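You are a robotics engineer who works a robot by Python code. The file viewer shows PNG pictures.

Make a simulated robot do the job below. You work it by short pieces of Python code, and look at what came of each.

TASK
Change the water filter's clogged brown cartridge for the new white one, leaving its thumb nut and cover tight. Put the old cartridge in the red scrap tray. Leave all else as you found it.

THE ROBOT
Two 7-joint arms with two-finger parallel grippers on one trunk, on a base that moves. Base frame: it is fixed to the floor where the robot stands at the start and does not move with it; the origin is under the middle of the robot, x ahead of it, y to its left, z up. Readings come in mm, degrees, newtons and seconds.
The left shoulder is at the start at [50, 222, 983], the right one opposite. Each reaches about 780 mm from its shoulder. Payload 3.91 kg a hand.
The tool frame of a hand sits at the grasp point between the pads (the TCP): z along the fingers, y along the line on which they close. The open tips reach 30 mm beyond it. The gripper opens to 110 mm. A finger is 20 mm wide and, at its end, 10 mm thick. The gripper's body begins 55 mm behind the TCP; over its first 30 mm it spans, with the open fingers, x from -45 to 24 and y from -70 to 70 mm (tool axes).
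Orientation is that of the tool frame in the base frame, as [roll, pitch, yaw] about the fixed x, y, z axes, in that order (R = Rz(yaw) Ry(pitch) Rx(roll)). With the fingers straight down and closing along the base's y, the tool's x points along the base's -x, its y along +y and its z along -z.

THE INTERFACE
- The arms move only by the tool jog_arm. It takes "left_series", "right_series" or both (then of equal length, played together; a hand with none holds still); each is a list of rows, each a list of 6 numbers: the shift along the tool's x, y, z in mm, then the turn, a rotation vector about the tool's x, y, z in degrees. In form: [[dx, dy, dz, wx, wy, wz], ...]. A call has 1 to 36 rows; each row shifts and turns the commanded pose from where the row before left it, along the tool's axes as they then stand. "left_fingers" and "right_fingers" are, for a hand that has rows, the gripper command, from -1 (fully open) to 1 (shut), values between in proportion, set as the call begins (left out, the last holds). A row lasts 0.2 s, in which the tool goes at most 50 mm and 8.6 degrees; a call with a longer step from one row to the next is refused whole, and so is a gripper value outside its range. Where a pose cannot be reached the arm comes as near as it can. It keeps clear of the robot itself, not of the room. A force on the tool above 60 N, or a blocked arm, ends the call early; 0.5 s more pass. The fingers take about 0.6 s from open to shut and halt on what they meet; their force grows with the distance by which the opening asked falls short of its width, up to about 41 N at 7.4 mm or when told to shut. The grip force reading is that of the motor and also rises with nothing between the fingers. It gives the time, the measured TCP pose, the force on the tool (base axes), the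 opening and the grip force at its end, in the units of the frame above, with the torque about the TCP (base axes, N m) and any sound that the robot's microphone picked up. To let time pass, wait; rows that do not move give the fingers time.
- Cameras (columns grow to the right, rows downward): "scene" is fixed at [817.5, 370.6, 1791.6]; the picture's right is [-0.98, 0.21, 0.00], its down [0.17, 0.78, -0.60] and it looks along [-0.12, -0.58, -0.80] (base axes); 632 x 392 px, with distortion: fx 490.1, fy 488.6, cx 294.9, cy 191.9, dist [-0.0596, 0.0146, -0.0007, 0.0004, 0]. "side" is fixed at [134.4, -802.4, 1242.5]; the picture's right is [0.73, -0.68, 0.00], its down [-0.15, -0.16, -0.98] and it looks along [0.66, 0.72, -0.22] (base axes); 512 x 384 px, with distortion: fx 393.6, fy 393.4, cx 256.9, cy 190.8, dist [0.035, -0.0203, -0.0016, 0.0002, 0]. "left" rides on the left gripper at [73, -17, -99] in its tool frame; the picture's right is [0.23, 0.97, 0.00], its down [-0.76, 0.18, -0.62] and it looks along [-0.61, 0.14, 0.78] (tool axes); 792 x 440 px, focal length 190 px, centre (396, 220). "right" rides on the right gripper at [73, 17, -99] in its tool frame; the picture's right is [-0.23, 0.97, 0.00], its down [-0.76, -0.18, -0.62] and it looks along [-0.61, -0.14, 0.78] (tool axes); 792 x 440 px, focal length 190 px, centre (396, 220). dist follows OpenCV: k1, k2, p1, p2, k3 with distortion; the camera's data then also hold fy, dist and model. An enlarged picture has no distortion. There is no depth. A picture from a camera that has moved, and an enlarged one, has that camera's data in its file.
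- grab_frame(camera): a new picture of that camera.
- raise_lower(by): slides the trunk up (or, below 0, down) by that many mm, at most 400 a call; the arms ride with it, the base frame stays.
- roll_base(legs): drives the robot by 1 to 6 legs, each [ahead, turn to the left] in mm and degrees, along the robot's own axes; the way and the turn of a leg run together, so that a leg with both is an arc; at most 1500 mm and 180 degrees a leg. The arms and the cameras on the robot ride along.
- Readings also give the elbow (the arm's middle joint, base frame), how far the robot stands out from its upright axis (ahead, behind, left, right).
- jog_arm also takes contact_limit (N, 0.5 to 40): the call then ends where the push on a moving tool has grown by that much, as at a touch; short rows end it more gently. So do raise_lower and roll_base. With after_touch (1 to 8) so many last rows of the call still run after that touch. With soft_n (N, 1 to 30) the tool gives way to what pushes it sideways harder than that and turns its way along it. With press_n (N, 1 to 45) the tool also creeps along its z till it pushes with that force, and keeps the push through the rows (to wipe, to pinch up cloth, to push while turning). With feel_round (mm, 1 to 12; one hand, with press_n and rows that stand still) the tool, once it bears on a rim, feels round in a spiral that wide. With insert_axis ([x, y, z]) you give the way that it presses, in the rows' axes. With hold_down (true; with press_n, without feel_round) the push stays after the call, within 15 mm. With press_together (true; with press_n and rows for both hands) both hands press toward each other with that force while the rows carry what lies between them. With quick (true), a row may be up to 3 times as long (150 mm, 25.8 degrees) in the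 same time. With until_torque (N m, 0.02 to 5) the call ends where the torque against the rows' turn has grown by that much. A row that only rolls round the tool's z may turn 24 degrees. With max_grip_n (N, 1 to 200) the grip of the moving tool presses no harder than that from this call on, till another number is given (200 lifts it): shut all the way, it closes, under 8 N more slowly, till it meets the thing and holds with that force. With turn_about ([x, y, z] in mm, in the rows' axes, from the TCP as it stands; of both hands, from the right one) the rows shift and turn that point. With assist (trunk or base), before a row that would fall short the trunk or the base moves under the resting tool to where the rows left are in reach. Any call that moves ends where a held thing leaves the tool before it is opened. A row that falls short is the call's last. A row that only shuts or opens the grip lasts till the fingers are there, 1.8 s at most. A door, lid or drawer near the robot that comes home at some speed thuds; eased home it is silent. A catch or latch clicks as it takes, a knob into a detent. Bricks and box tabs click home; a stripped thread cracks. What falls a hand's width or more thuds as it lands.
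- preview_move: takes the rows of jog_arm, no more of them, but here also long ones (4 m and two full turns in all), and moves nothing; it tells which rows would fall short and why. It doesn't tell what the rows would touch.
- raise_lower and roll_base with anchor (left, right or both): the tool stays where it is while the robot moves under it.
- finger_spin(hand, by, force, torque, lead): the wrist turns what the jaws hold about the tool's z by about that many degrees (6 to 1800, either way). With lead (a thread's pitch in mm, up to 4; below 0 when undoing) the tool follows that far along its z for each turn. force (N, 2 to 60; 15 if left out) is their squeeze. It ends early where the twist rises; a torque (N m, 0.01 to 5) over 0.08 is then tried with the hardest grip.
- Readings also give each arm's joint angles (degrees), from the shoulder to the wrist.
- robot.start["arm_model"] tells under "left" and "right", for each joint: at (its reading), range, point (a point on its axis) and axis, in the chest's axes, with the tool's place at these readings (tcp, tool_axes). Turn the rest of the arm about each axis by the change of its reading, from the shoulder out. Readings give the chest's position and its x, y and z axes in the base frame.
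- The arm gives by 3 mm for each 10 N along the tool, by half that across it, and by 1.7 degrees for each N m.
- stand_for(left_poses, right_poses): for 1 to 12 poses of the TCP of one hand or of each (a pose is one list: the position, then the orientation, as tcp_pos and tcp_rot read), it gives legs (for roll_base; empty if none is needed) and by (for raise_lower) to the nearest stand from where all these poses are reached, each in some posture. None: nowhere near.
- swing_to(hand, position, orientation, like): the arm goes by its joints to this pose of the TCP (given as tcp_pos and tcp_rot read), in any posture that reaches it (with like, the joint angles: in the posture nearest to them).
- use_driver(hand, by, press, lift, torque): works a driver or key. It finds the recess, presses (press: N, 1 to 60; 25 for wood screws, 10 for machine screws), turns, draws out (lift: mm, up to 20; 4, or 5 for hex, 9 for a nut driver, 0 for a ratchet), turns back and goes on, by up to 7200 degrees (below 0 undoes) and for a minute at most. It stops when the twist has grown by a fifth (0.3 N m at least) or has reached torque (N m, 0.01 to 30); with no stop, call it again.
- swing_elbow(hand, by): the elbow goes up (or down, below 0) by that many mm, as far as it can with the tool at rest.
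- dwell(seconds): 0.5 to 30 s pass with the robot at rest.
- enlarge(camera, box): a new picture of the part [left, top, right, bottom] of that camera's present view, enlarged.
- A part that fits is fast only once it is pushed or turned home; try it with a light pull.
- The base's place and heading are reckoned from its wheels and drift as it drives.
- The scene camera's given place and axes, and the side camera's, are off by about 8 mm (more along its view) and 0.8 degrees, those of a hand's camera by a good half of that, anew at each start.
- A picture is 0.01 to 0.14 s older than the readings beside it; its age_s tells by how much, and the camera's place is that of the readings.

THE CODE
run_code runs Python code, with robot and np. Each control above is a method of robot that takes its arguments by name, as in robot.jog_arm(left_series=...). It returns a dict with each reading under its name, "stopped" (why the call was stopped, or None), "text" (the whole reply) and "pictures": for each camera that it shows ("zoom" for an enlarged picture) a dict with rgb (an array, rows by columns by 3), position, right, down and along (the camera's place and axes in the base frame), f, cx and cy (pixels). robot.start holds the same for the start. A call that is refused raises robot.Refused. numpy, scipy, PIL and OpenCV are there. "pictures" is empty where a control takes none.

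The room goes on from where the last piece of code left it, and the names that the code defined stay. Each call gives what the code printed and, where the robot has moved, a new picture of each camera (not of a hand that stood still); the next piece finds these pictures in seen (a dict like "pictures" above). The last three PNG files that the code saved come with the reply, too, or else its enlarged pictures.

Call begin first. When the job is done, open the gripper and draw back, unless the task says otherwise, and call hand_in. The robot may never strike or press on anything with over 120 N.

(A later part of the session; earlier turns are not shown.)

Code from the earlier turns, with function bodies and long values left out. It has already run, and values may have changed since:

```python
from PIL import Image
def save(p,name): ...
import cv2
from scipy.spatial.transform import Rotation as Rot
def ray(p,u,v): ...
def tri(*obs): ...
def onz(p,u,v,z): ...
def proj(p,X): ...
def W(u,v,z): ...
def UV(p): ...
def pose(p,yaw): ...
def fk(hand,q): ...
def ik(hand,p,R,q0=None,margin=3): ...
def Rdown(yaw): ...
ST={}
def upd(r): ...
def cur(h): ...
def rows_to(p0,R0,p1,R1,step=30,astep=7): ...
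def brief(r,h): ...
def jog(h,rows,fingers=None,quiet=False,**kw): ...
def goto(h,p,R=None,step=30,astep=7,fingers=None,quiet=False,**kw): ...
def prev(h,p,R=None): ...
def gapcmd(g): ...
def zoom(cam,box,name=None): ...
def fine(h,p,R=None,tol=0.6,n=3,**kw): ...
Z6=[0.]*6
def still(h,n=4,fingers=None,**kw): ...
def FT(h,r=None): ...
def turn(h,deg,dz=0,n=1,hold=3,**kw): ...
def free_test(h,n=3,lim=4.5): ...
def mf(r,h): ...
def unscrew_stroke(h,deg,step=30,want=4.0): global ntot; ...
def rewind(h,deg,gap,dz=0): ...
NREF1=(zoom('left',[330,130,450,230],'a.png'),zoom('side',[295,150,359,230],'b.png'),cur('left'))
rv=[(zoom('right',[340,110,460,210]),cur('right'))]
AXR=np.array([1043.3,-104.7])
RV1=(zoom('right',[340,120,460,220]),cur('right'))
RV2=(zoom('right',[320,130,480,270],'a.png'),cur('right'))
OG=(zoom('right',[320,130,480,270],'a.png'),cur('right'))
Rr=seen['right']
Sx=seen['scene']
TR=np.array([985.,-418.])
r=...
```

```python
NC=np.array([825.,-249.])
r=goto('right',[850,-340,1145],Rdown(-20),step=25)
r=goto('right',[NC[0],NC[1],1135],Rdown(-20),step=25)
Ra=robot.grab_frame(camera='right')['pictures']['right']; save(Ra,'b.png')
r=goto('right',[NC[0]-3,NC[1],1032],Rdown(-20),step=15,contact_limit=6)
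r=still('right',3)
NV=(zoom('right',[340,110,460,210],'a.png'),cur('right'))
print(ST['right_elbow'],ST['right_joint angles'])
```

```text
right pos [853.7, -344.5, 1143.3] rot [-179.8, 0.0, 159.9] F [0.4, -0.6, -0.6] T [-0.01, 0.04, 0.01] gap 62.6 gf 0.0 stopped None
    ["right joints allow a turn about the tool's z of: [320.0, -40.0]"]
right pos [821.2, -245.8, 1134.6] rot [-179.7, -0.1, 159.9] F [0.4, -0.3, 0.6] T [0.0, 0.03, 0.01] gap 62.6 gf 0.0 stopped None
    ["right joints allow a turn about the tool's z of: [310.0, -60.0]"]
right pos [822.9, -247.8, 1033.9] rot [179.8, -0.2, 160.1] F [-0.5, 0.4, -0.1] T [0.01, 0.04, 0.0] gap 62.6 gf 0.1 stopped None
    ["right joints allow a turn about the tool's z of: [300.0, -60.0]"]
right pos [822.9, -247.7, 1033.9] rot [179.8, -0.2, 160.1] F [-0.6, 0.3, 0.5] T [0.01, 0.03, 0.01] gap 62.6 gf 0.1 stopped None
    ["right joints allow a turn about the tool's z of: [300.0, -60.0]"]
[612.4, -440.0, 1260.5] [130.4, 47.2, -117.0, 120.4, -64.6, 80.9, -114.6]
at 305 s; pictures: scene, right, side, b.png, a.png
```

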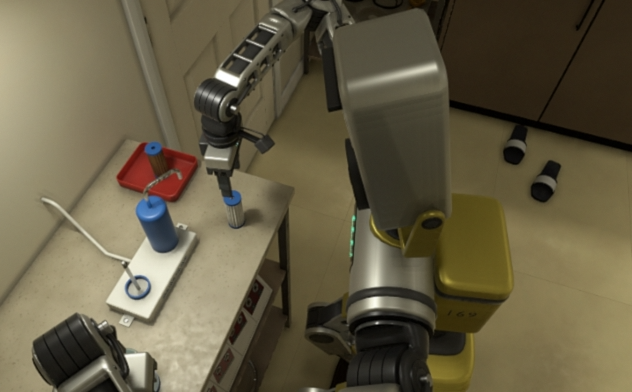

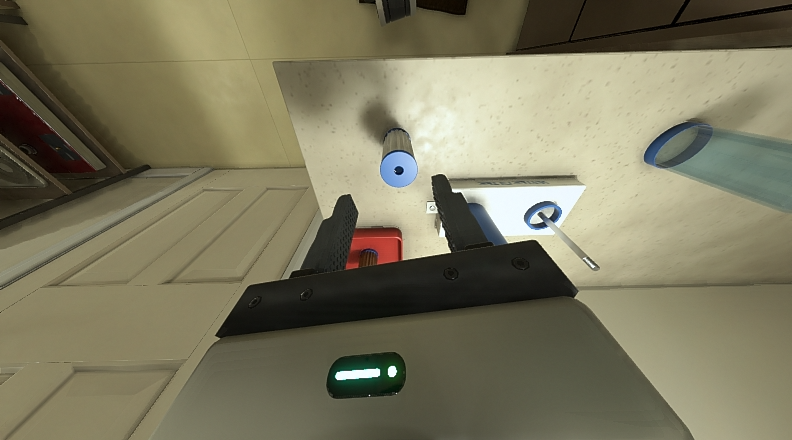

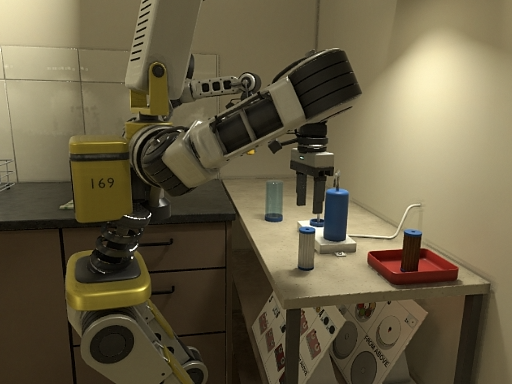

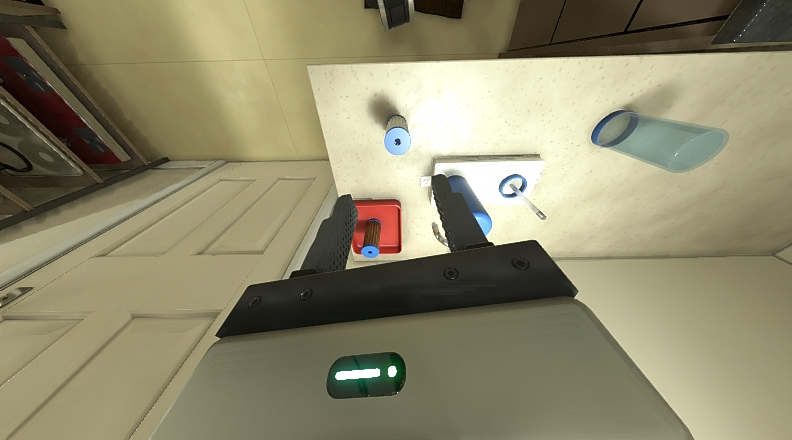

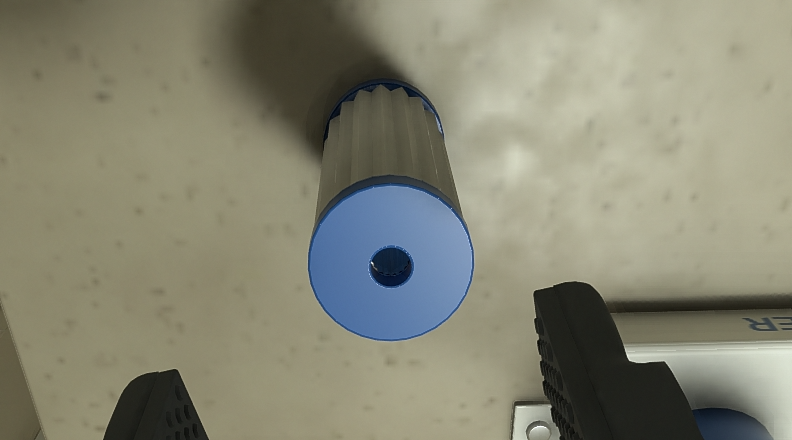

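```python
CAM={'right':(np.array([73,17,-99.]),np.array([-0.23,0.97,0]),np.array([-0.76,-0.18,-0.62]),np.array([-0.61,-0.14,0.78])),
     'left':(np.array([73,-17,-99.]),np.array([0.23,0.97,0]),np.array([-0.76,0.18,-0.62]),np.array([-0.61,0.14,0.78]))}
def toolpt(h,p,u,v,zt):
    o,a,b,c=CAM[h]; d=a*(u-p['cx'])/p['f']+b*(v-p['cy'])/p['f']+c
    return o+d*(zt-o[2])/d[2]
ref=toolpt('right',rv[0][0],363.7,266,75.2); print('ref',ref)
new=toolpt('right',NV[0],391,262,78); print('new',new, new-ref)
print('old gripped',toolpt('right',OG[0],373,286,-4.5), 'before grip', toolpt('right',RV2[0],379,284,-4.5))
off=new-ref
r=jog('right',[[off[0]/2,off[1]/2,1.5,0,0,0]]*2+[Z6]*2)
NV2=(zoom('right',[340,110,460,210],'a.png'),cur('right'))
```

```text
ref [-2.36759183 -3.35887266 75.2       ]
new [-4.06501137  2.48211474 78.        ] [-1.69741954  5.8409874   2.8       ]
old gripped [-1.20311266 -2.20352926 -4.5       ] before grip [-0.97654733 -0.89500549 -4.5       ]
right pos [827.4, -242.3, 1029.6] rot [179.8, -0.3, 160.1] F [-0.3, 0.8, 0.4] T [-0.02, -0.01, -0.04] gap 62.6 gf 0.1 stopped None
    ["right joints allow a turn about the tool's z of: [300.0, -60.0]"]
at 306 s; pictures: scene, right, side, a.png
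```

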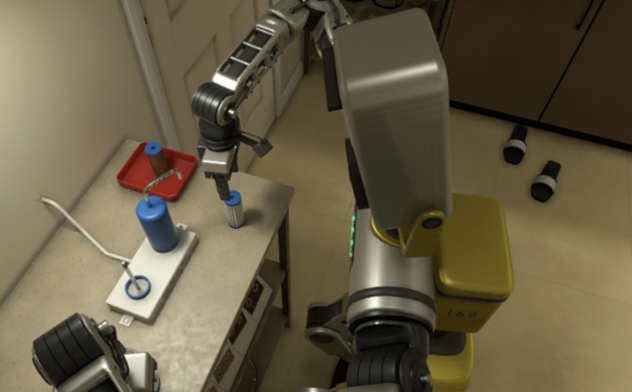

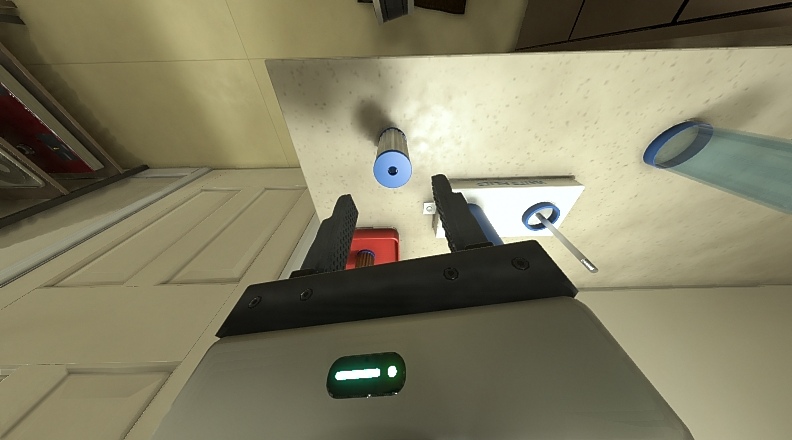

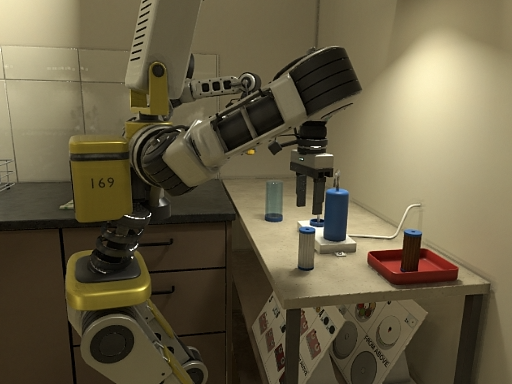

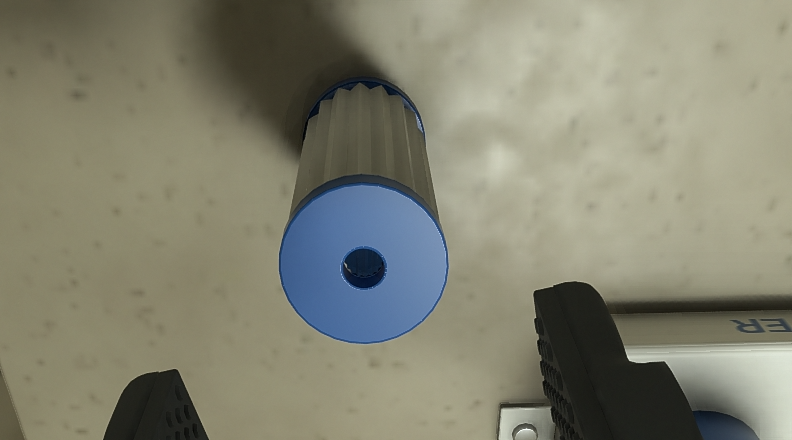

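```python
p,R=cur('right')
r=goto('right',[p[0]-0.5,p[1]+0.2,951.5],Rdown(-20),step=6,contact_limit=4)
r=still('right',3)
NV3=(zoom('right',[320,130,480,270],'a.png'),cur('right'))
zoom('side',[270,150,370,280],'b.png')
```

```text
right pos [826.9, -241.7, 950.1] rot [179.8, 0.1, 159.9] F [0.7, -0.1, 0.7] T [0.04, 0.0, -0.02] gap 62.6 gf 0.1 stopped None
    ["right joints allow a turn about the tool's z of: [290.0, -60.0]"]
right pos [827.0, -241.7, 950.4] rot [179.7, 0.2, 159.9] F [0.2, -0.7, -0.4] T [0.0, 0.01, 0.01] gap 62.6 gf 0.0 stopped None
    ["right joints allow a turn about the tool's z of: [290.0, -60.0]"]
at 310 s; pictures: scene, right, side, a.png, b.png
```

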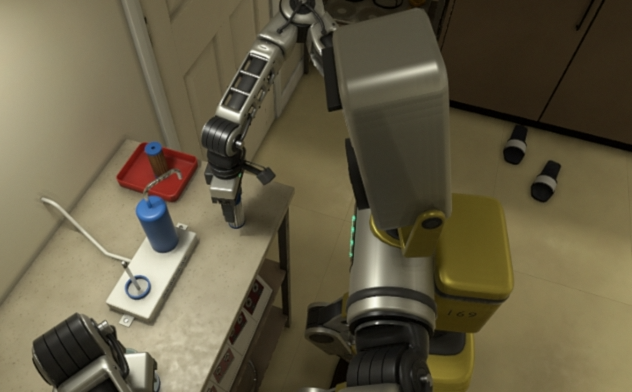

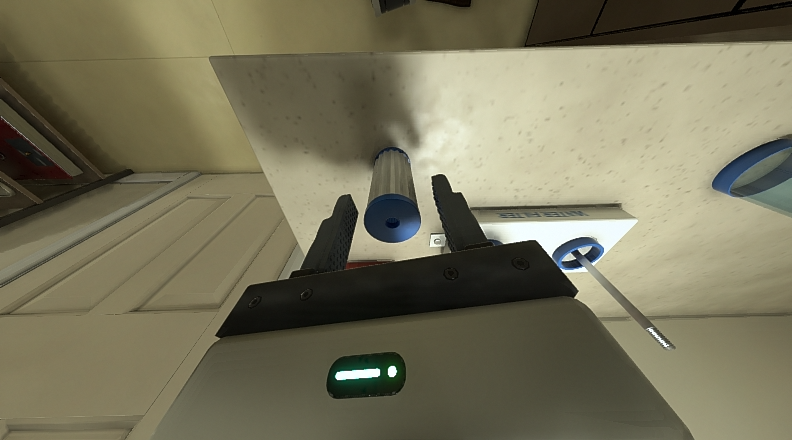

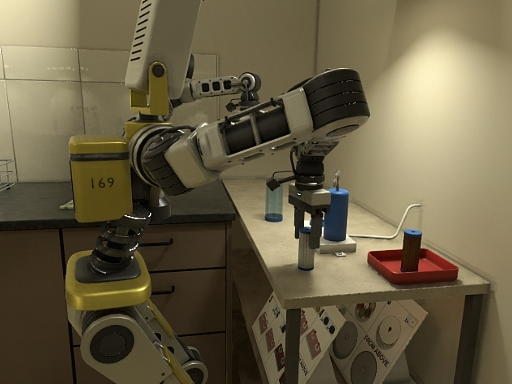

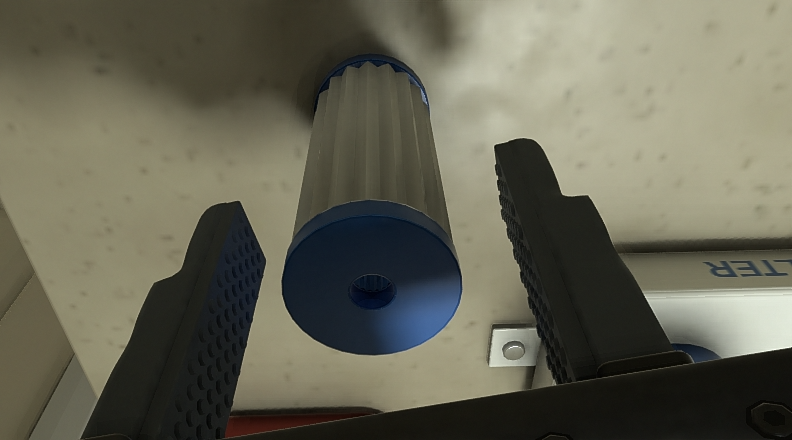

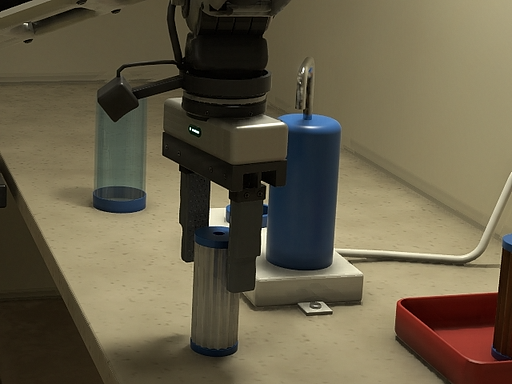

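```python
r=still('right',9,fingers=1,max_grip_n=20); print(mf(r,'right'))
r=jog('right',[[0,0,-5,0,0,0]]*4+[[0,0,-20,0,0,0]]*9+[Z6]*2); print(mf(r,'right'))
prev('right',[900,-125,1150],Rdown(-20))
r=goto('right',[900,-125,1150],Rdown(-20),step=22)
r=goto('right',[AXR[0],AXR[1],1135],Rdown(-20),step=20)
r=goto('right',[AXR[0]-0.5,AXR[1]+0.5,1097],Rdown(-20),step=8,contact_limit=3)
r=still('right',3); print(ST['right_elbow'],ST['right_joint angles'])
NI=(zoom('right',[340,110,460,210],'a.png'),zoom('side',[295,150,359,230],'b.png'),zoom('scene',[95,225,175,305],'c.png'),cur('right'))
```

```text
right pos [827.1, -241.8, 950.5] rot [179.7, 0.3, 159.9] F [-0.3, -0.1, 0.4] T [-0.03, 0.0, -0.03] gap 36.7 gf 16.9 stopped None
    ["right joints allow a turn about the tool's z of: [290.0, -60.0]"]
[ 0.04 -0.04  0.1 ]
right pos [826.9, -241.9, 1152.5] rot [179.7, 0.3, 160.0] F [0.5, 0.3, -0.5] T [-0.02, 0.0, -0.01] gap 36.7 gf 17.8 stopped None
    ["right joints allow a turn about the tool's z of: [310.0, -60.0]"]
[-0.37  0.19 -0.11]
every row is in reach
right pos [898.3, -123.5, 1149.7] rot [-180.0, 0.0, 159.9] F [0.2, 0.3, -1.1] T [0.0, -0.02, 0.03] gap 36.7 gf 17.7 stopped None
    ["right joints allow a turn about the tool's z of: [310.0, -70.0]"]
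right pos [1045.5, -107.2, 1134.0] rot [-179.9, 0.0, 160.0] F [-0.7, -0.3, -0.2] T [-0.04, -0.01, 0.0] gap 36.7 gf 17.5 stopped None
    ["right joints allow a turn about the tool's z of: [310.0, -40.0]"]
right pos [1041.3, -102.9, 1096.7] rot [179.9, 0.1, 159.9] F [0.1, -1.2, -0.4] T [-0.03, -0.02, 0.0] gap 36.7 gf 17.5 stopped None
    ["right joints allow a turn about the tool's z of: [310.0, -40.0]"]
right pos [1041.2, -102.9, 1096.9] rot [179.9, 0.1, 159.9] F [0.0, -0.4, -0.4] T [-0.04, 0.01, 0.01] gap 36.7 gf 17.5 stopped None
    ["right joints allow a turn about the tool's z of: [310.0, -40.0]"]
[782.8, -229.1, 1258.4] [117.5, -5.7, -110.3, 47.0, -54.8, 93.2, -130.6]
at 323 s; pictures: scene, right, side, a.png, b.png, c.png
```

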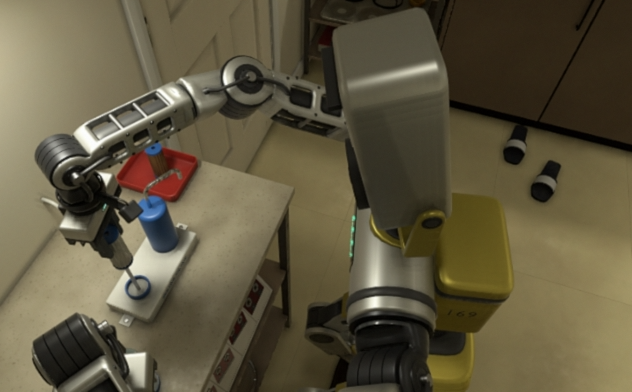

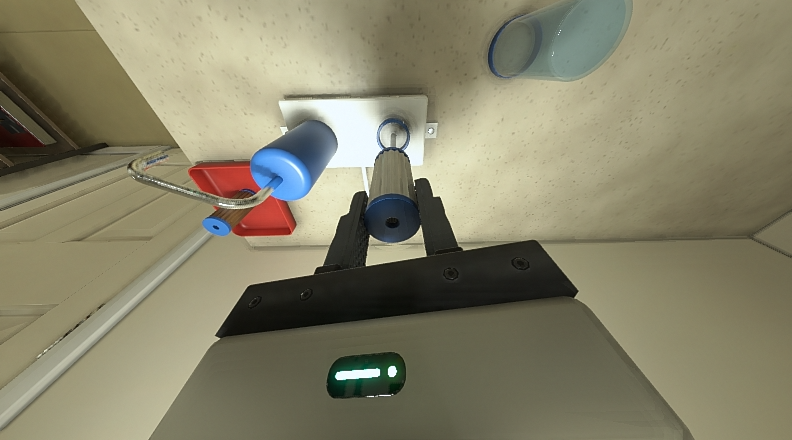

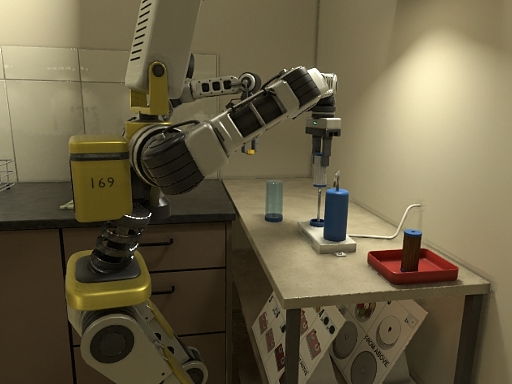

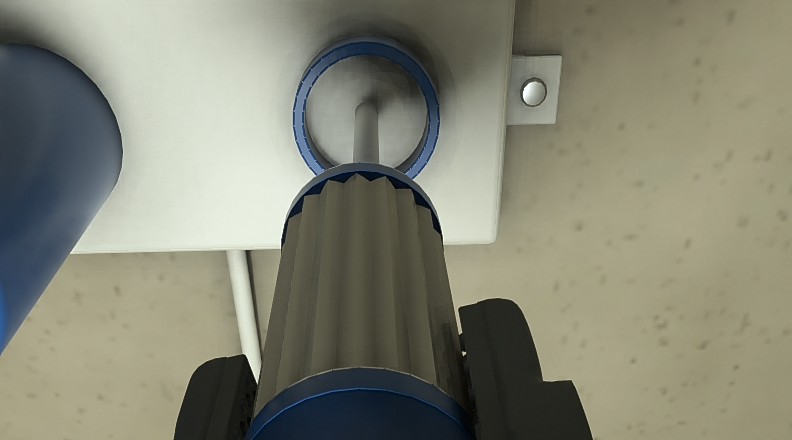

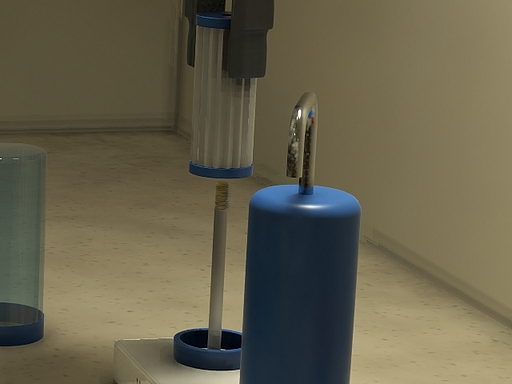

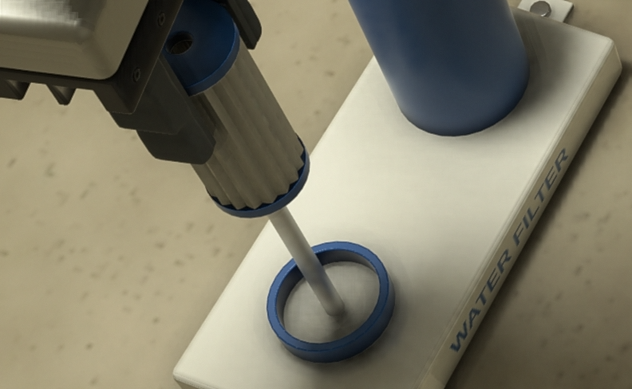

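```python
r=jog('right',[[-1.0,0.9,0,0,0,0]]+[Z6]*3)
zoom('right',[340,110,460,210],'a.png')
r=jog('right',[[0,0,1.5,0,0,0]]*16,contact_limit=2.5)
r=still('right',3); print(mf(r,'right'))
zoom('side',[295,150,359,230],'b.png');zoom('right',[340,110,460,210],'c.png')
```

```text
right pos [1042.7, -104.1, 1095.2] rot [-180.0, 0.1, 160.0] F [0.2, 0.0, -1.1] T [0.0, 0.01, -0.02] gap 36.7 gf 17.1 stopped None
    ["right joints allow a turn about the tool's z of: [310.0, -40.0]"]
right pos [1042.4, -102.7, 1074.8] rot [-179.9, 0.2, 159.9] F [0.5, 0.1, 0.2] T [-0.04, -0.03, -0.01] gap 36.7 gf 17.2 stopped None
    ["right joints allow a turn about the tool's z of: [310.0, -40.0]"]
right pos [1042.4, -102.7, 1074.8] rot [-179.9, 0.1, 159.9] F [0.0, -0.5, 0.6] T [-0.06, -0.09, 0.01] gap 36.7 gf 17.6 stopped None
    ["right joints allow a turn about the tool's z of: [310.0, -40.0]"]
[ 0.59 -0.6   0.33]
at 328 s; pictures: scene, right, side, a.png, b.png, c.png
```

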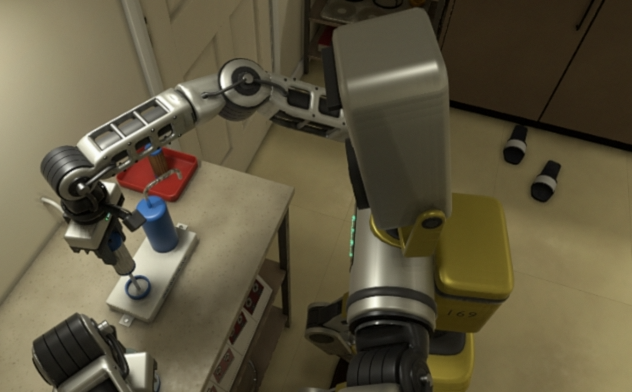

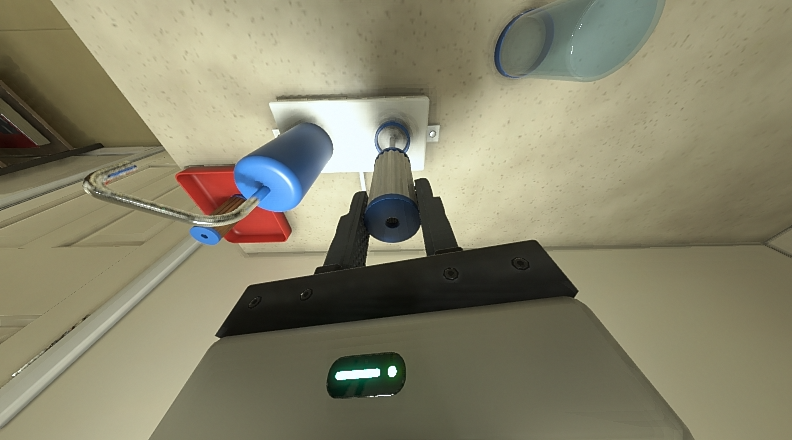

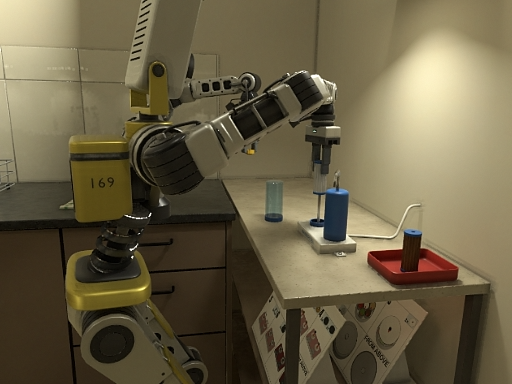

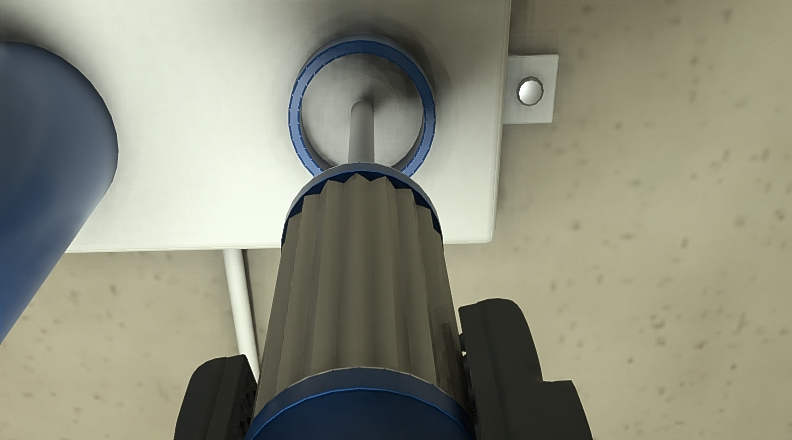

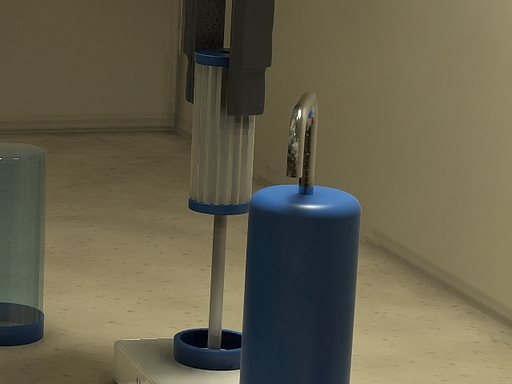

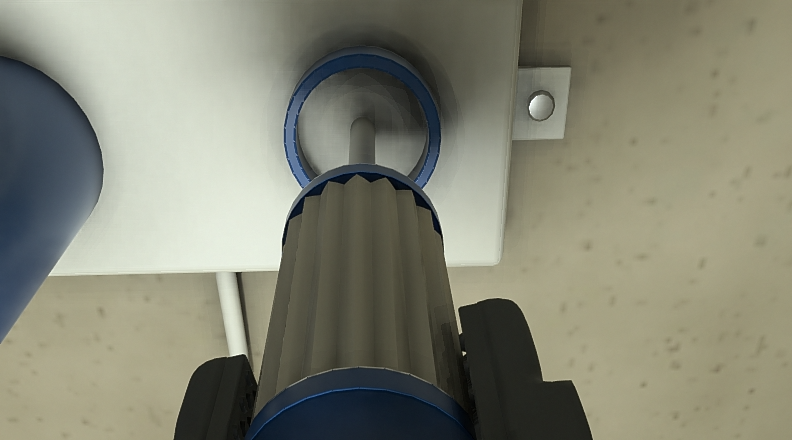

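```python
r=goto('right',[AXR[0]-0.3,AXR[1]+0.6,1005],Rdown(-20),step=4,contact_limit=4)
r=still('right',3); print(mf(r,'right'))
zoom('right',[320,130,480,270],'a.png')
r=jog('right',[[0,0,1.5,0,0,0]]*22,contact_limit=4)
r=still('right',3); print(mf(r,'right'))
zoom('side',[295,150,359,230],'b.png');zoom('right',[320,130,480,270],'c.png')
```

```text
right pos [1042.2, -102.7, 1074.8] rot [-180.0, 0.1, 160.0] F [1.2, 0.5, 0.8] T [-0.05, 0.01, -0.01] gap 36.8 gf 17.7 stopped stopped in row 2 (right hand): the force on the tool changed by as much as was asked; the commanded pose now lies on the row's line, as far along as the tool got
    ["right joints allow a turn about the tool's z of: [310.0, -40.0]", "stopped in row 2 (right hand): the force on the tool changed by as much as was asked; the commanded pose now lies on the row's line, as far along as the tool got"]
right pos [1042.4, -102.5, 1074.7] rot [-179.7, 0.1, 160.0] F [0.6, -1.3, 0.7] T [-0.13, 0.05, -0.01] gap 36.8 gf 17.5 stopped None
    ["right joints allow a turn about the tool's z of: [310.0, -40.0]"]
[ 0.28 -0.92  0.07]
right pos [1042.2, -102.6, 1074.7] rot [-179.9, 0.1, 160.0] F [-0.8, 0.1, 1.3] T [-0.03, 0.0, 0.03] gap 36.8 gf 16.9 stopped stopped in row 3 (right hand): the force on the tool changed by as much as was asked; the commanded pose now lies on the row's line, as far along as the tool got
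    ["right joints allow a turn about the tool's z of: [310.0, -40.0]", "stopped in row 3 (right hand): the force on the tool changed by as much as was asked; the commanded pose now lies on the row's line, as far along as the tool got"]
right pos [1042.2, -102.7, 1074.8] rot [-179.9, 0.1, 160.0] F [-0.7, 0.6, 0.5] T [-0.04, -0.01, -0.01] gap 36.8 gf 17.7 stopped None
    ["right joints allow a turn about the tool's z of: [310.0, -40.0]"]
[ 0.31 -0.6   0.55]
at 331 s; pictures: scene, side, a.png, b.png, c.png
```

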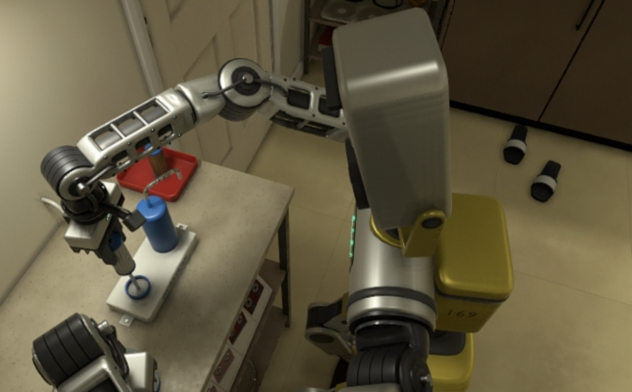

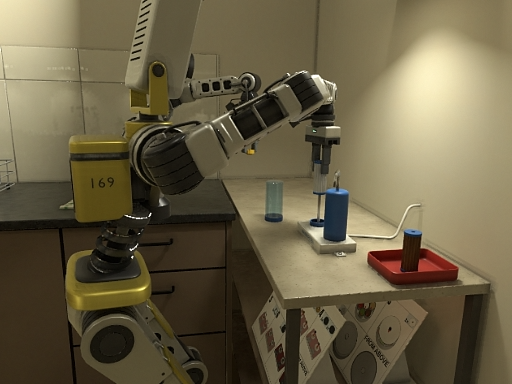

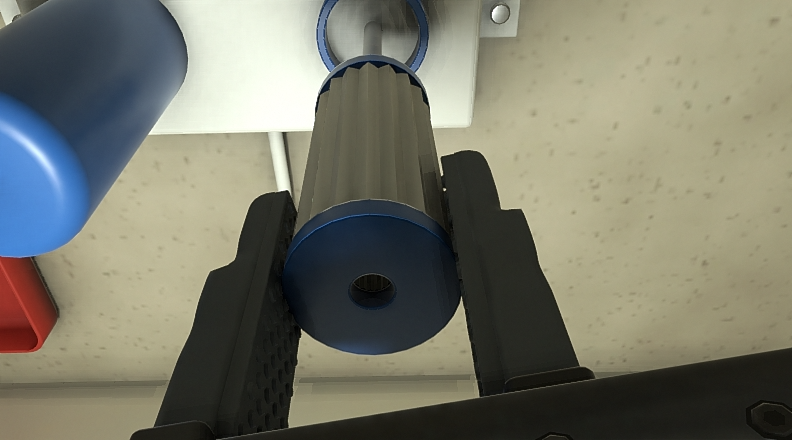

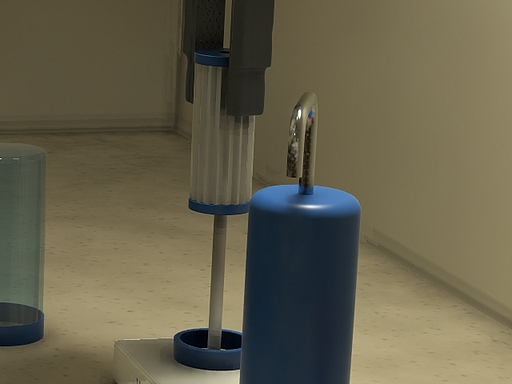

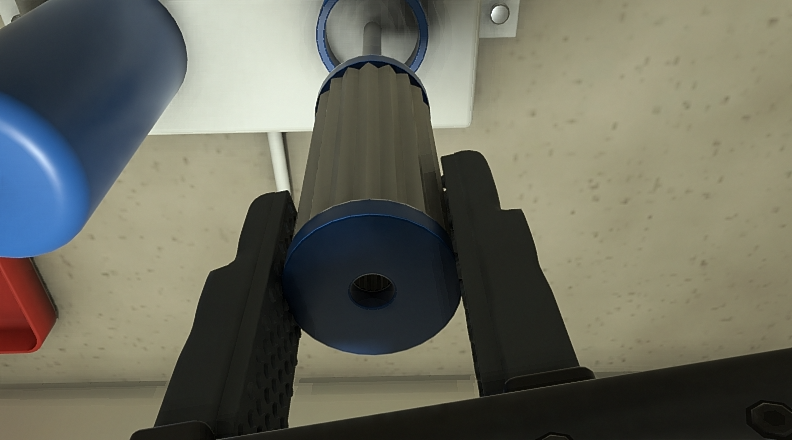

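```python
def shift(h,d,hold=3,**kw):
    R=cur(h)[1]; v=R.T@np.array(d,float)
    return jog(h,[[*map(float,v),0,0,0]]+[Z6]*hold,**kw)
r=shift('right',[0,0,2.5]); print(mf(r,'right'))
r=shift('right',[0.5,-1.3,0]); print(mf(r,'right'))
r=jog('right',[[0,0,1.5,0,0,0]]*10,contact_limit=3)
r=still('right',4); print(mf(r,'right'))
zoom('side',[295,150,359,230],'b.png');zoom('right',[340,110,460,210],'c.png')
```

```text
right pos [1042.3, -103.2, 1076.3] rot [180.0, 0.2, 159.9] F [0.2, 0.4, -0.6] T [-0.01, -0.02, -0.01] gap 36.8 gf 17.5 stopped None
    ["right joints allow a turn about the tool's z of: [310.0, -40.0]"]
[ 0.15 -0.21 -0.45]
right pos [1042.5, -105.1, 1076.1] rot [-179.9, 0.1, 160.0] F [-0.3, 0.2, -1.7] T [0.02, -0.02, 0.0] gap 36.8 gf 16.9 stopped None
    ["right joints allow a turn about the tool's z of: [310.0, -40.0]"]
[-0.29  0.06 -0.04]
right pos [1041.6, -103.6, 1061.1] rot [180.0, 0.1, 160.0] F [0.1, -0.6, -0.3] T [0.02, -0.09, 0.05] gap 36.8 gf 17.5 stopped None
    ["right joints allow a turn about the tool's z of: [310.0, -40.0]"]
right pos [1041.6, -103.6, 1060.9] rot [-180.0, 0.0, 159.9] F [0.5, 0.4, 0.0] T [0.01, -0.03, 0.0] gap 36.8 gf 17.7 stopped None
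    ["right joints allow a turn about the tool's z of: [310.0, -40.0]"]
[ 0.37  0.12 -0.41]
at 336 s; pictures: scene, right, side, b.png, c.png
```

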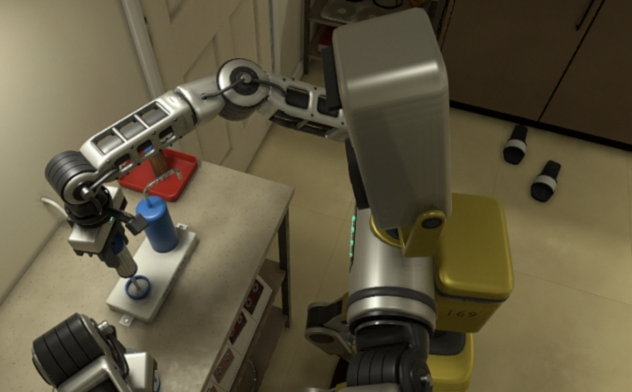

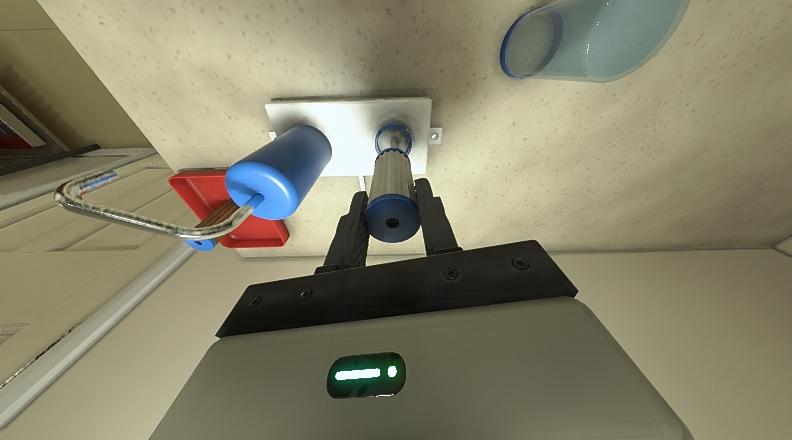

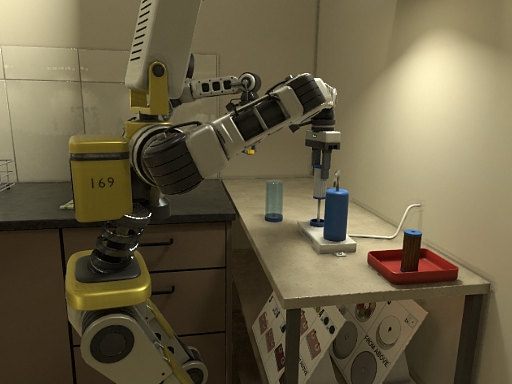

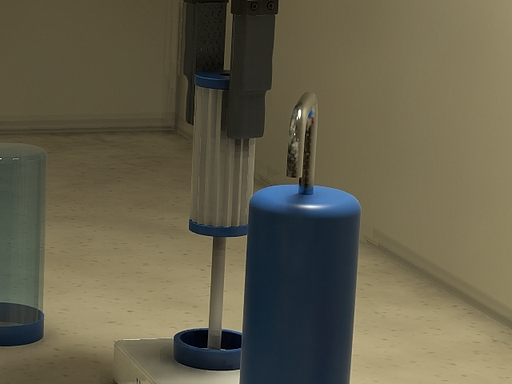

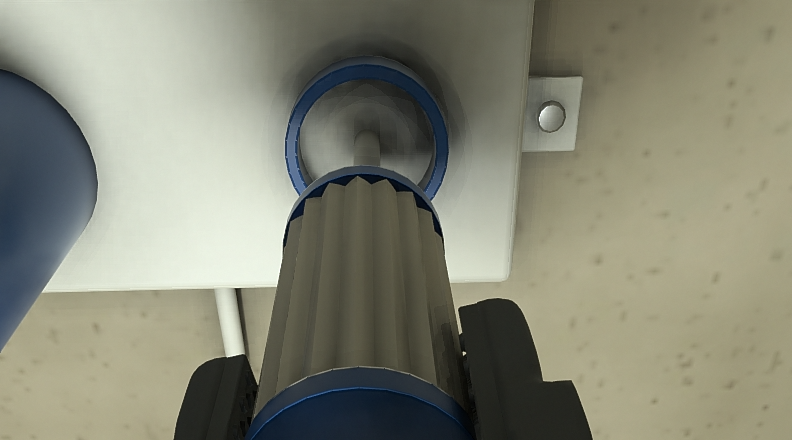

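```python
r=shift('right',[0.6,0.1,0],quiet=True)
r=jog('right',[[0,0,3,0,0,0]]*18,contact_limit=3.5)
r=still('right',4); print(mf(r,'right'))
zoom('right',[320,130,480,270],'a.png')
if ST['right_tcp_pos'][2]<1012:
    r=jog('right',[[0,0,1.5,0,0,0]]*24,contact_limit=3.5)
    r=still('right',4); print(mf(r,'right'))
zoom('side',[295,150,359,230],'b.png');zoom('right',[320,130,480,270],'c.png')
```

```text
right pos [1042.9, -104.8, 1006.4] rot [179.9, 0.2, 159.9] F [-0.4, 0.2, -1.0] T [0.0, 0.04, 0.0] gap 36.8 gf 17.8 stopped None
    ["right joints allow a turn about the tool's z of: [310.0, -50.0]"]
right pos [1042.9, -104.9, 1006.6] rot [179.9, 0.2, 159.9] F [0.1, 0.8, -1.6] T [-0.01, 0.0, 0.02] gap 36.8 gf 16.9 stopped None
    ["right joints allow a turn about the tool's z of: [310.0, -50.0]"]
[-0.2   0.17 -0.43]
right pos [1042.7, -103.6, 980.1] rot [179.9, 0.2, 159.9] F [-0.2, 0.6, 0.2] T [-0.04, 0.0, 0.0] gap 36.8 gf 17.3 stopped stopped in row 22 (right hand): the force on the tool changed by as much as was asked; the commanded pose now lies on the row's line, as far along as the tool got
    ["right joints allow a turn about the tool's z of: [310.0, -50.0]", "stopped in row 22 (right hand): the force on the tool changed by as much as was asked; the commanded pose now lies on the row's line, as far along as the tool got"]
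right pos [1043.6, -105.1, 978.1] rot [-180.0, 0.2, 159.9] F [-0.1, -1.8, -0.5] T [0.02, 0.01, 0.01] gap 36.8 gf 17.0 stopped None
    ["right joints allow a turn about the tool's z of: [310.0, -50.0]"]
[-0.49 -1.12  0.31]
at 348 s; pictures: scene, right, side, a.png, b.png, c.png
```

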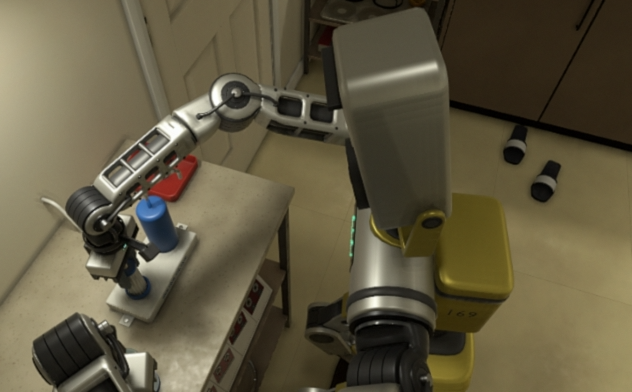

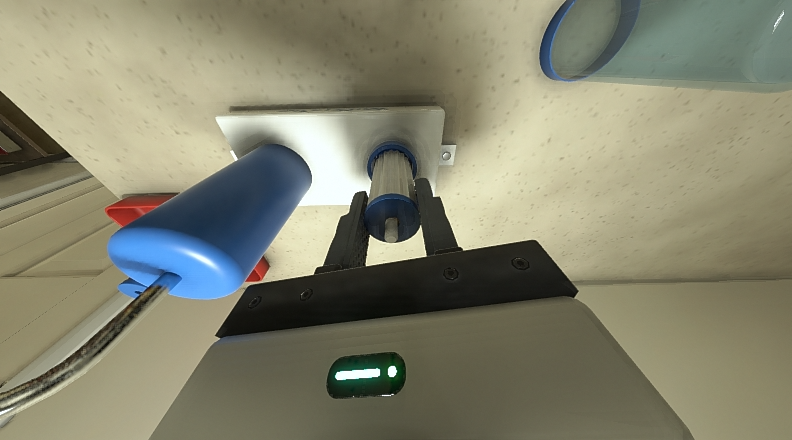

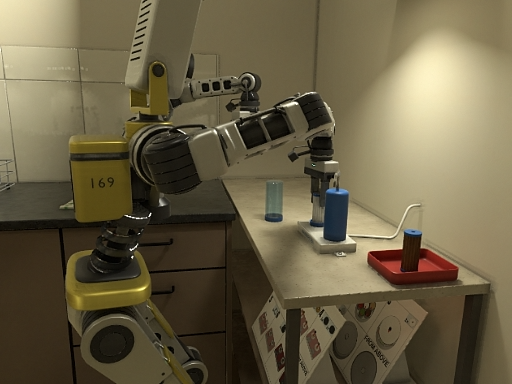

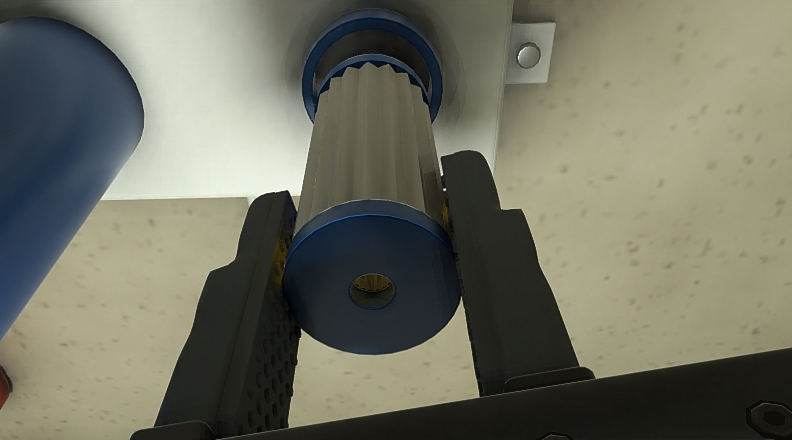

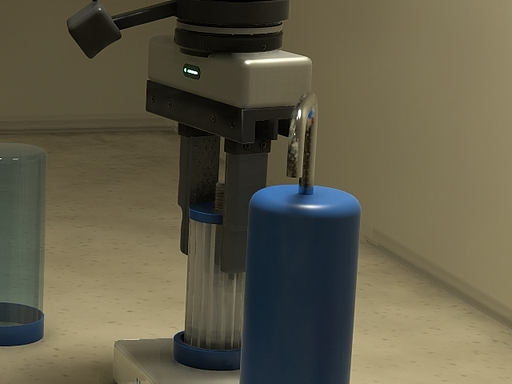

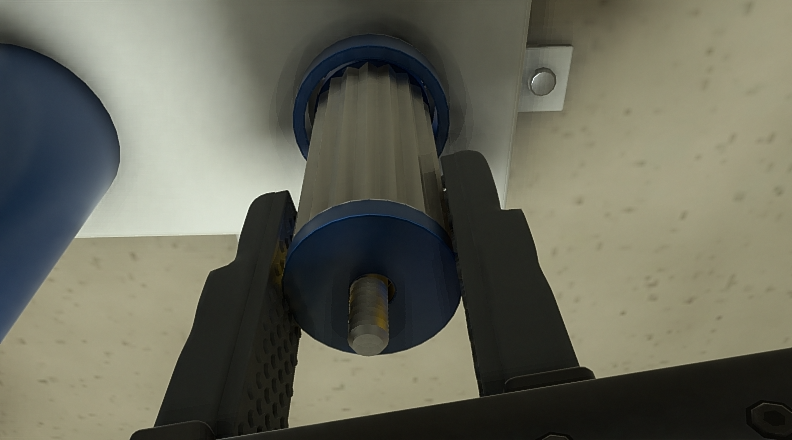

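```python
r=jog('right',[[0.2,-0.9,0,0,0,0]]+[Z6]*3); print(mf(r,'right'))
r=jog('right',[[0,0,0.8,0,0,0]]*2+[Z6]*3); print(mf(r,'right'))
r=jog('right',[[0,0,-1.3,0,0,0]]+[Z6]*3); print(mf(r,'right'))
r=still('right',5,fingers=gapcmd(62))
zoom('right',[320,130,480,270],'a.png')
r=jog('right',[[0,0,-10,0,0,0]]*8+[Z6]*2)
zoom('right',[340,110,460,210],'c.png');zoom('side',[295,150,359,230],'b.png')
r=jog('right',[[0,0,-20,0,0,0]]*5)
r=goto('right',[900,-200,1190],step=25)
r=goto('right',[800,-330,1200],step=25)
```

```text
right pos [1043.6, -105.1, 978.1] rot [179.9, 0.0, 159.9] F [1.0, -0.6, -1.3] T [-0.01, 0.03, 0.0] gap 36.8 gf 17.2 stopped None
    ["right joints allow a turn about the tool's z of: [310.0, -50.0]"]
[-0.15 -0.78 -0.22]
right pos [1043.5, -105.5, 978.0] rot [179.8, 0.1, 159.9] F [1.0, 0.5, 4.1] T [0.12, 0.03, 0.0] gap 36.8 gf 17.6 stopped None
    ["right joints allow a turn about the tool's z of: [310.0, -50.0]"]
[0.02 0.53 3.98]
right pos [1043.5, -105.3, 978.0] rot [179.9, 0.1, 159.9] F [0.0, -0.3, 2.2] T [0.05, -0.05, 0.03] gap 36.8 gf 17.0 stopped None
    ["right joints allow a turn about the tool's z of: [310.0, -50.0]"]
[ 0.1  -0.08  2.68]
right pos [1042.5, -104.1, 978.1] rot [179.9, 0.1, 159.9] F [0.3, -0.3, -0.1] T [0.01, 0.01, 0.02] gap 61.7 gf 0.1 stopped None
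    ["right joints allow a turn about the tool's z of: [310.0, -50.0]"]
right pos [1042.7, -104.8, 1058.5] rot [179.9, 0.1, 159.9] F [0.1, 0.2, 0.1] T [0.0, 0.02, 0.0] gap 61.7 gf 0.0 stopped None
    ["right joints allow a turn about the tool's z of: [310.0, -40.0]"]
right pos [1042.0, -101.9, 1157.6] rot [179.8, 0.1, 160.0] F [0.2, 0.0, 0.5] T [0.01, -0.01, 0.01] gap 61.7 gf 0.2 stopped None
    ["right joints allow a turn about the tool's z of: [310.0, -30.0]"]
right pos [899.5, -200.6, 1193.5] rot [179.9, 0.1, 160.0] F [0.9, 0.2, 1.1] T [-0.01, 0.01, 0.01] gap 61.7 gf 0.1 stopped None
    ["right joints allow a turn about the tool's z of: [320.0, -60.0]"]
right pos [804.4, -331.7, 1198.0] rot [-180.0, 0.1, 160.1] F [-0.1, 0.2, 0.8] T [-0.01, 0.03, -0.01] gap 61.7 gf 0.0 stopped None
    ["right joints allow a turn about the tool's z of: [320.0, -40.0]"]
at 359 s; pictures: scene, right, side, a.png, c.png, b.png
```

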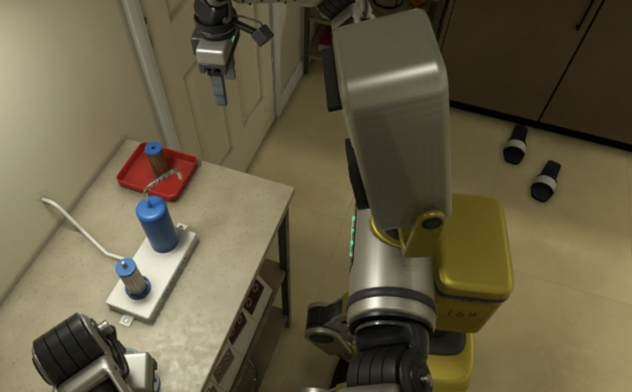

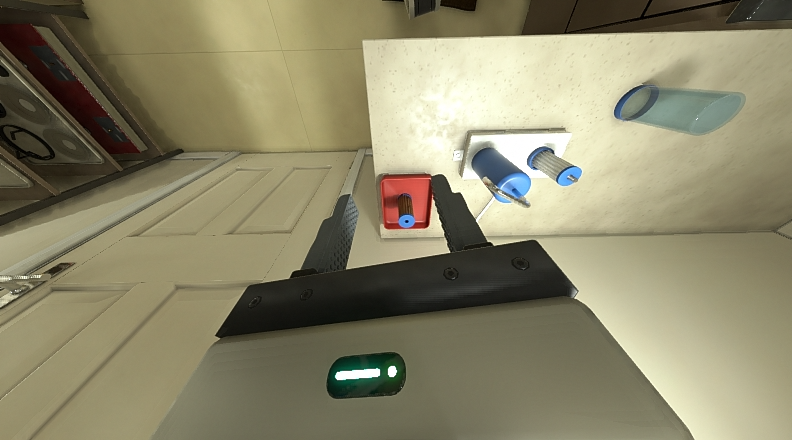

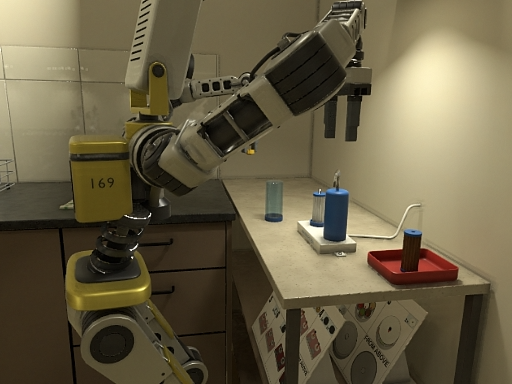

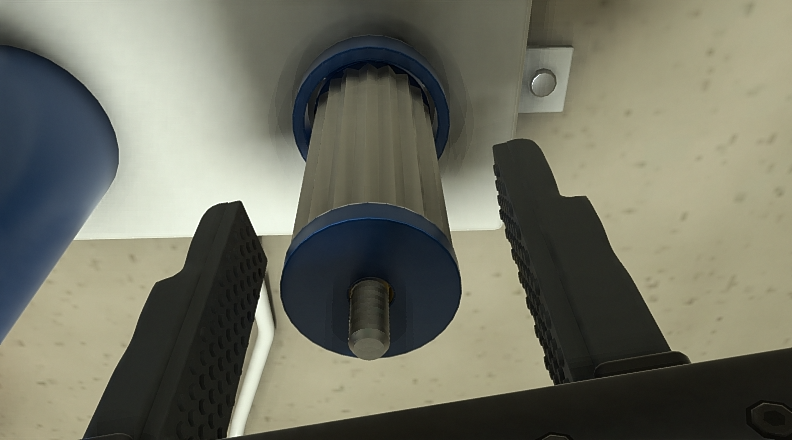

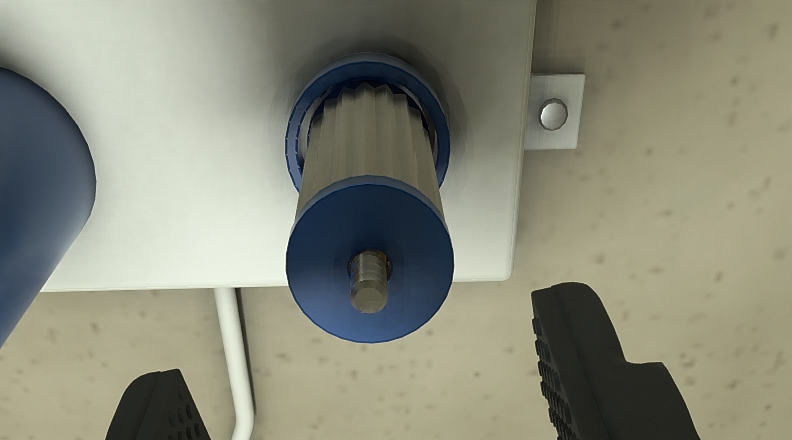

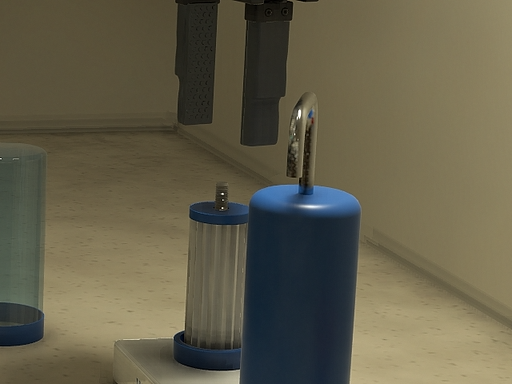

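```python
Rn=Rot.from_euler('xyz',[-179.85,0.3,84.7],degrees=True).as_matrix()
r=goto('left',[1042.3,-103.8,1100],Rn,step=25)
r=goto('left',[1042.3,-103.8,1050],Rn,step=12)
r=goto('left',[1042.3,-103.8,1037.0],Rn,step=3,contact_limit=2.5)
r=still('left',3); print(mf(r,'left'),ST['left_joint angles'])
a=zoom('left',[330,130,450,230]); b=zoom('side',[295,150,359,230])
Image.fromarray(np.hstack([NREF1[0]['rgb'][:,176:616],a['rgb'][:,176:616]])).save('a.png')
Image.fromarray(np.hstack([cv2.resize(x['rgb'][120:250,160:290],None,fx=4,fy=4,interpolation=cv2.INTER_CUBIC) for x in (NREF1[1],b)])).save('b.png')
```

```text
left pos [1040.8, -105.3, 1100.8] rot [-179.9, 0.3, 84.6] F [-0.2, -0.2, 0.0] T [0.02, -0.01, 0.03] gap 30.1 gf 40.7 stopped None
    ["left joints allow a turn about the tool's z of: [330.0, -30.0]"]
left pos [1042.2, -102.2, 1049.4] rot [-179.9, 0.3, 84.6] F [-0.7, 0.1, 0.0] T [0.03, 0.01, 0.0] gap 30.1 gf 41.0 stopped None
    ["left joints allow a turn about the tool's z of: [330.0, -20.0]"]
left pos [1044.8, -104.0, 1037.6] rot [-179.9, 0.3, 84.6] F [0.6, -0.1, -0.3] T [-0.01, -0.01, 0.01] gap 30.1 gf 41.7 stopped None
    ["left joints allow a turn about the tool's z of: [330.0, -20.0]"]
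left pos [1045.0, -103.9, 1037.7] rot [-179.9, 0.3, 84.6] F [0.1, 0.7, 0.1] T [-0.01, -0.02, 0.04] gap 30.1 gf 41.5 stopped None
    ["left joints allow a turn about the tool's z of: [330.0, -20.0]"]
[-0.31  0.    0.18] [115.5, 7.3, -114.5, 65.0, -57.8, 83.2, 154.3]
at 366 s; pictures: scene, left, side, a.png, b.png
```

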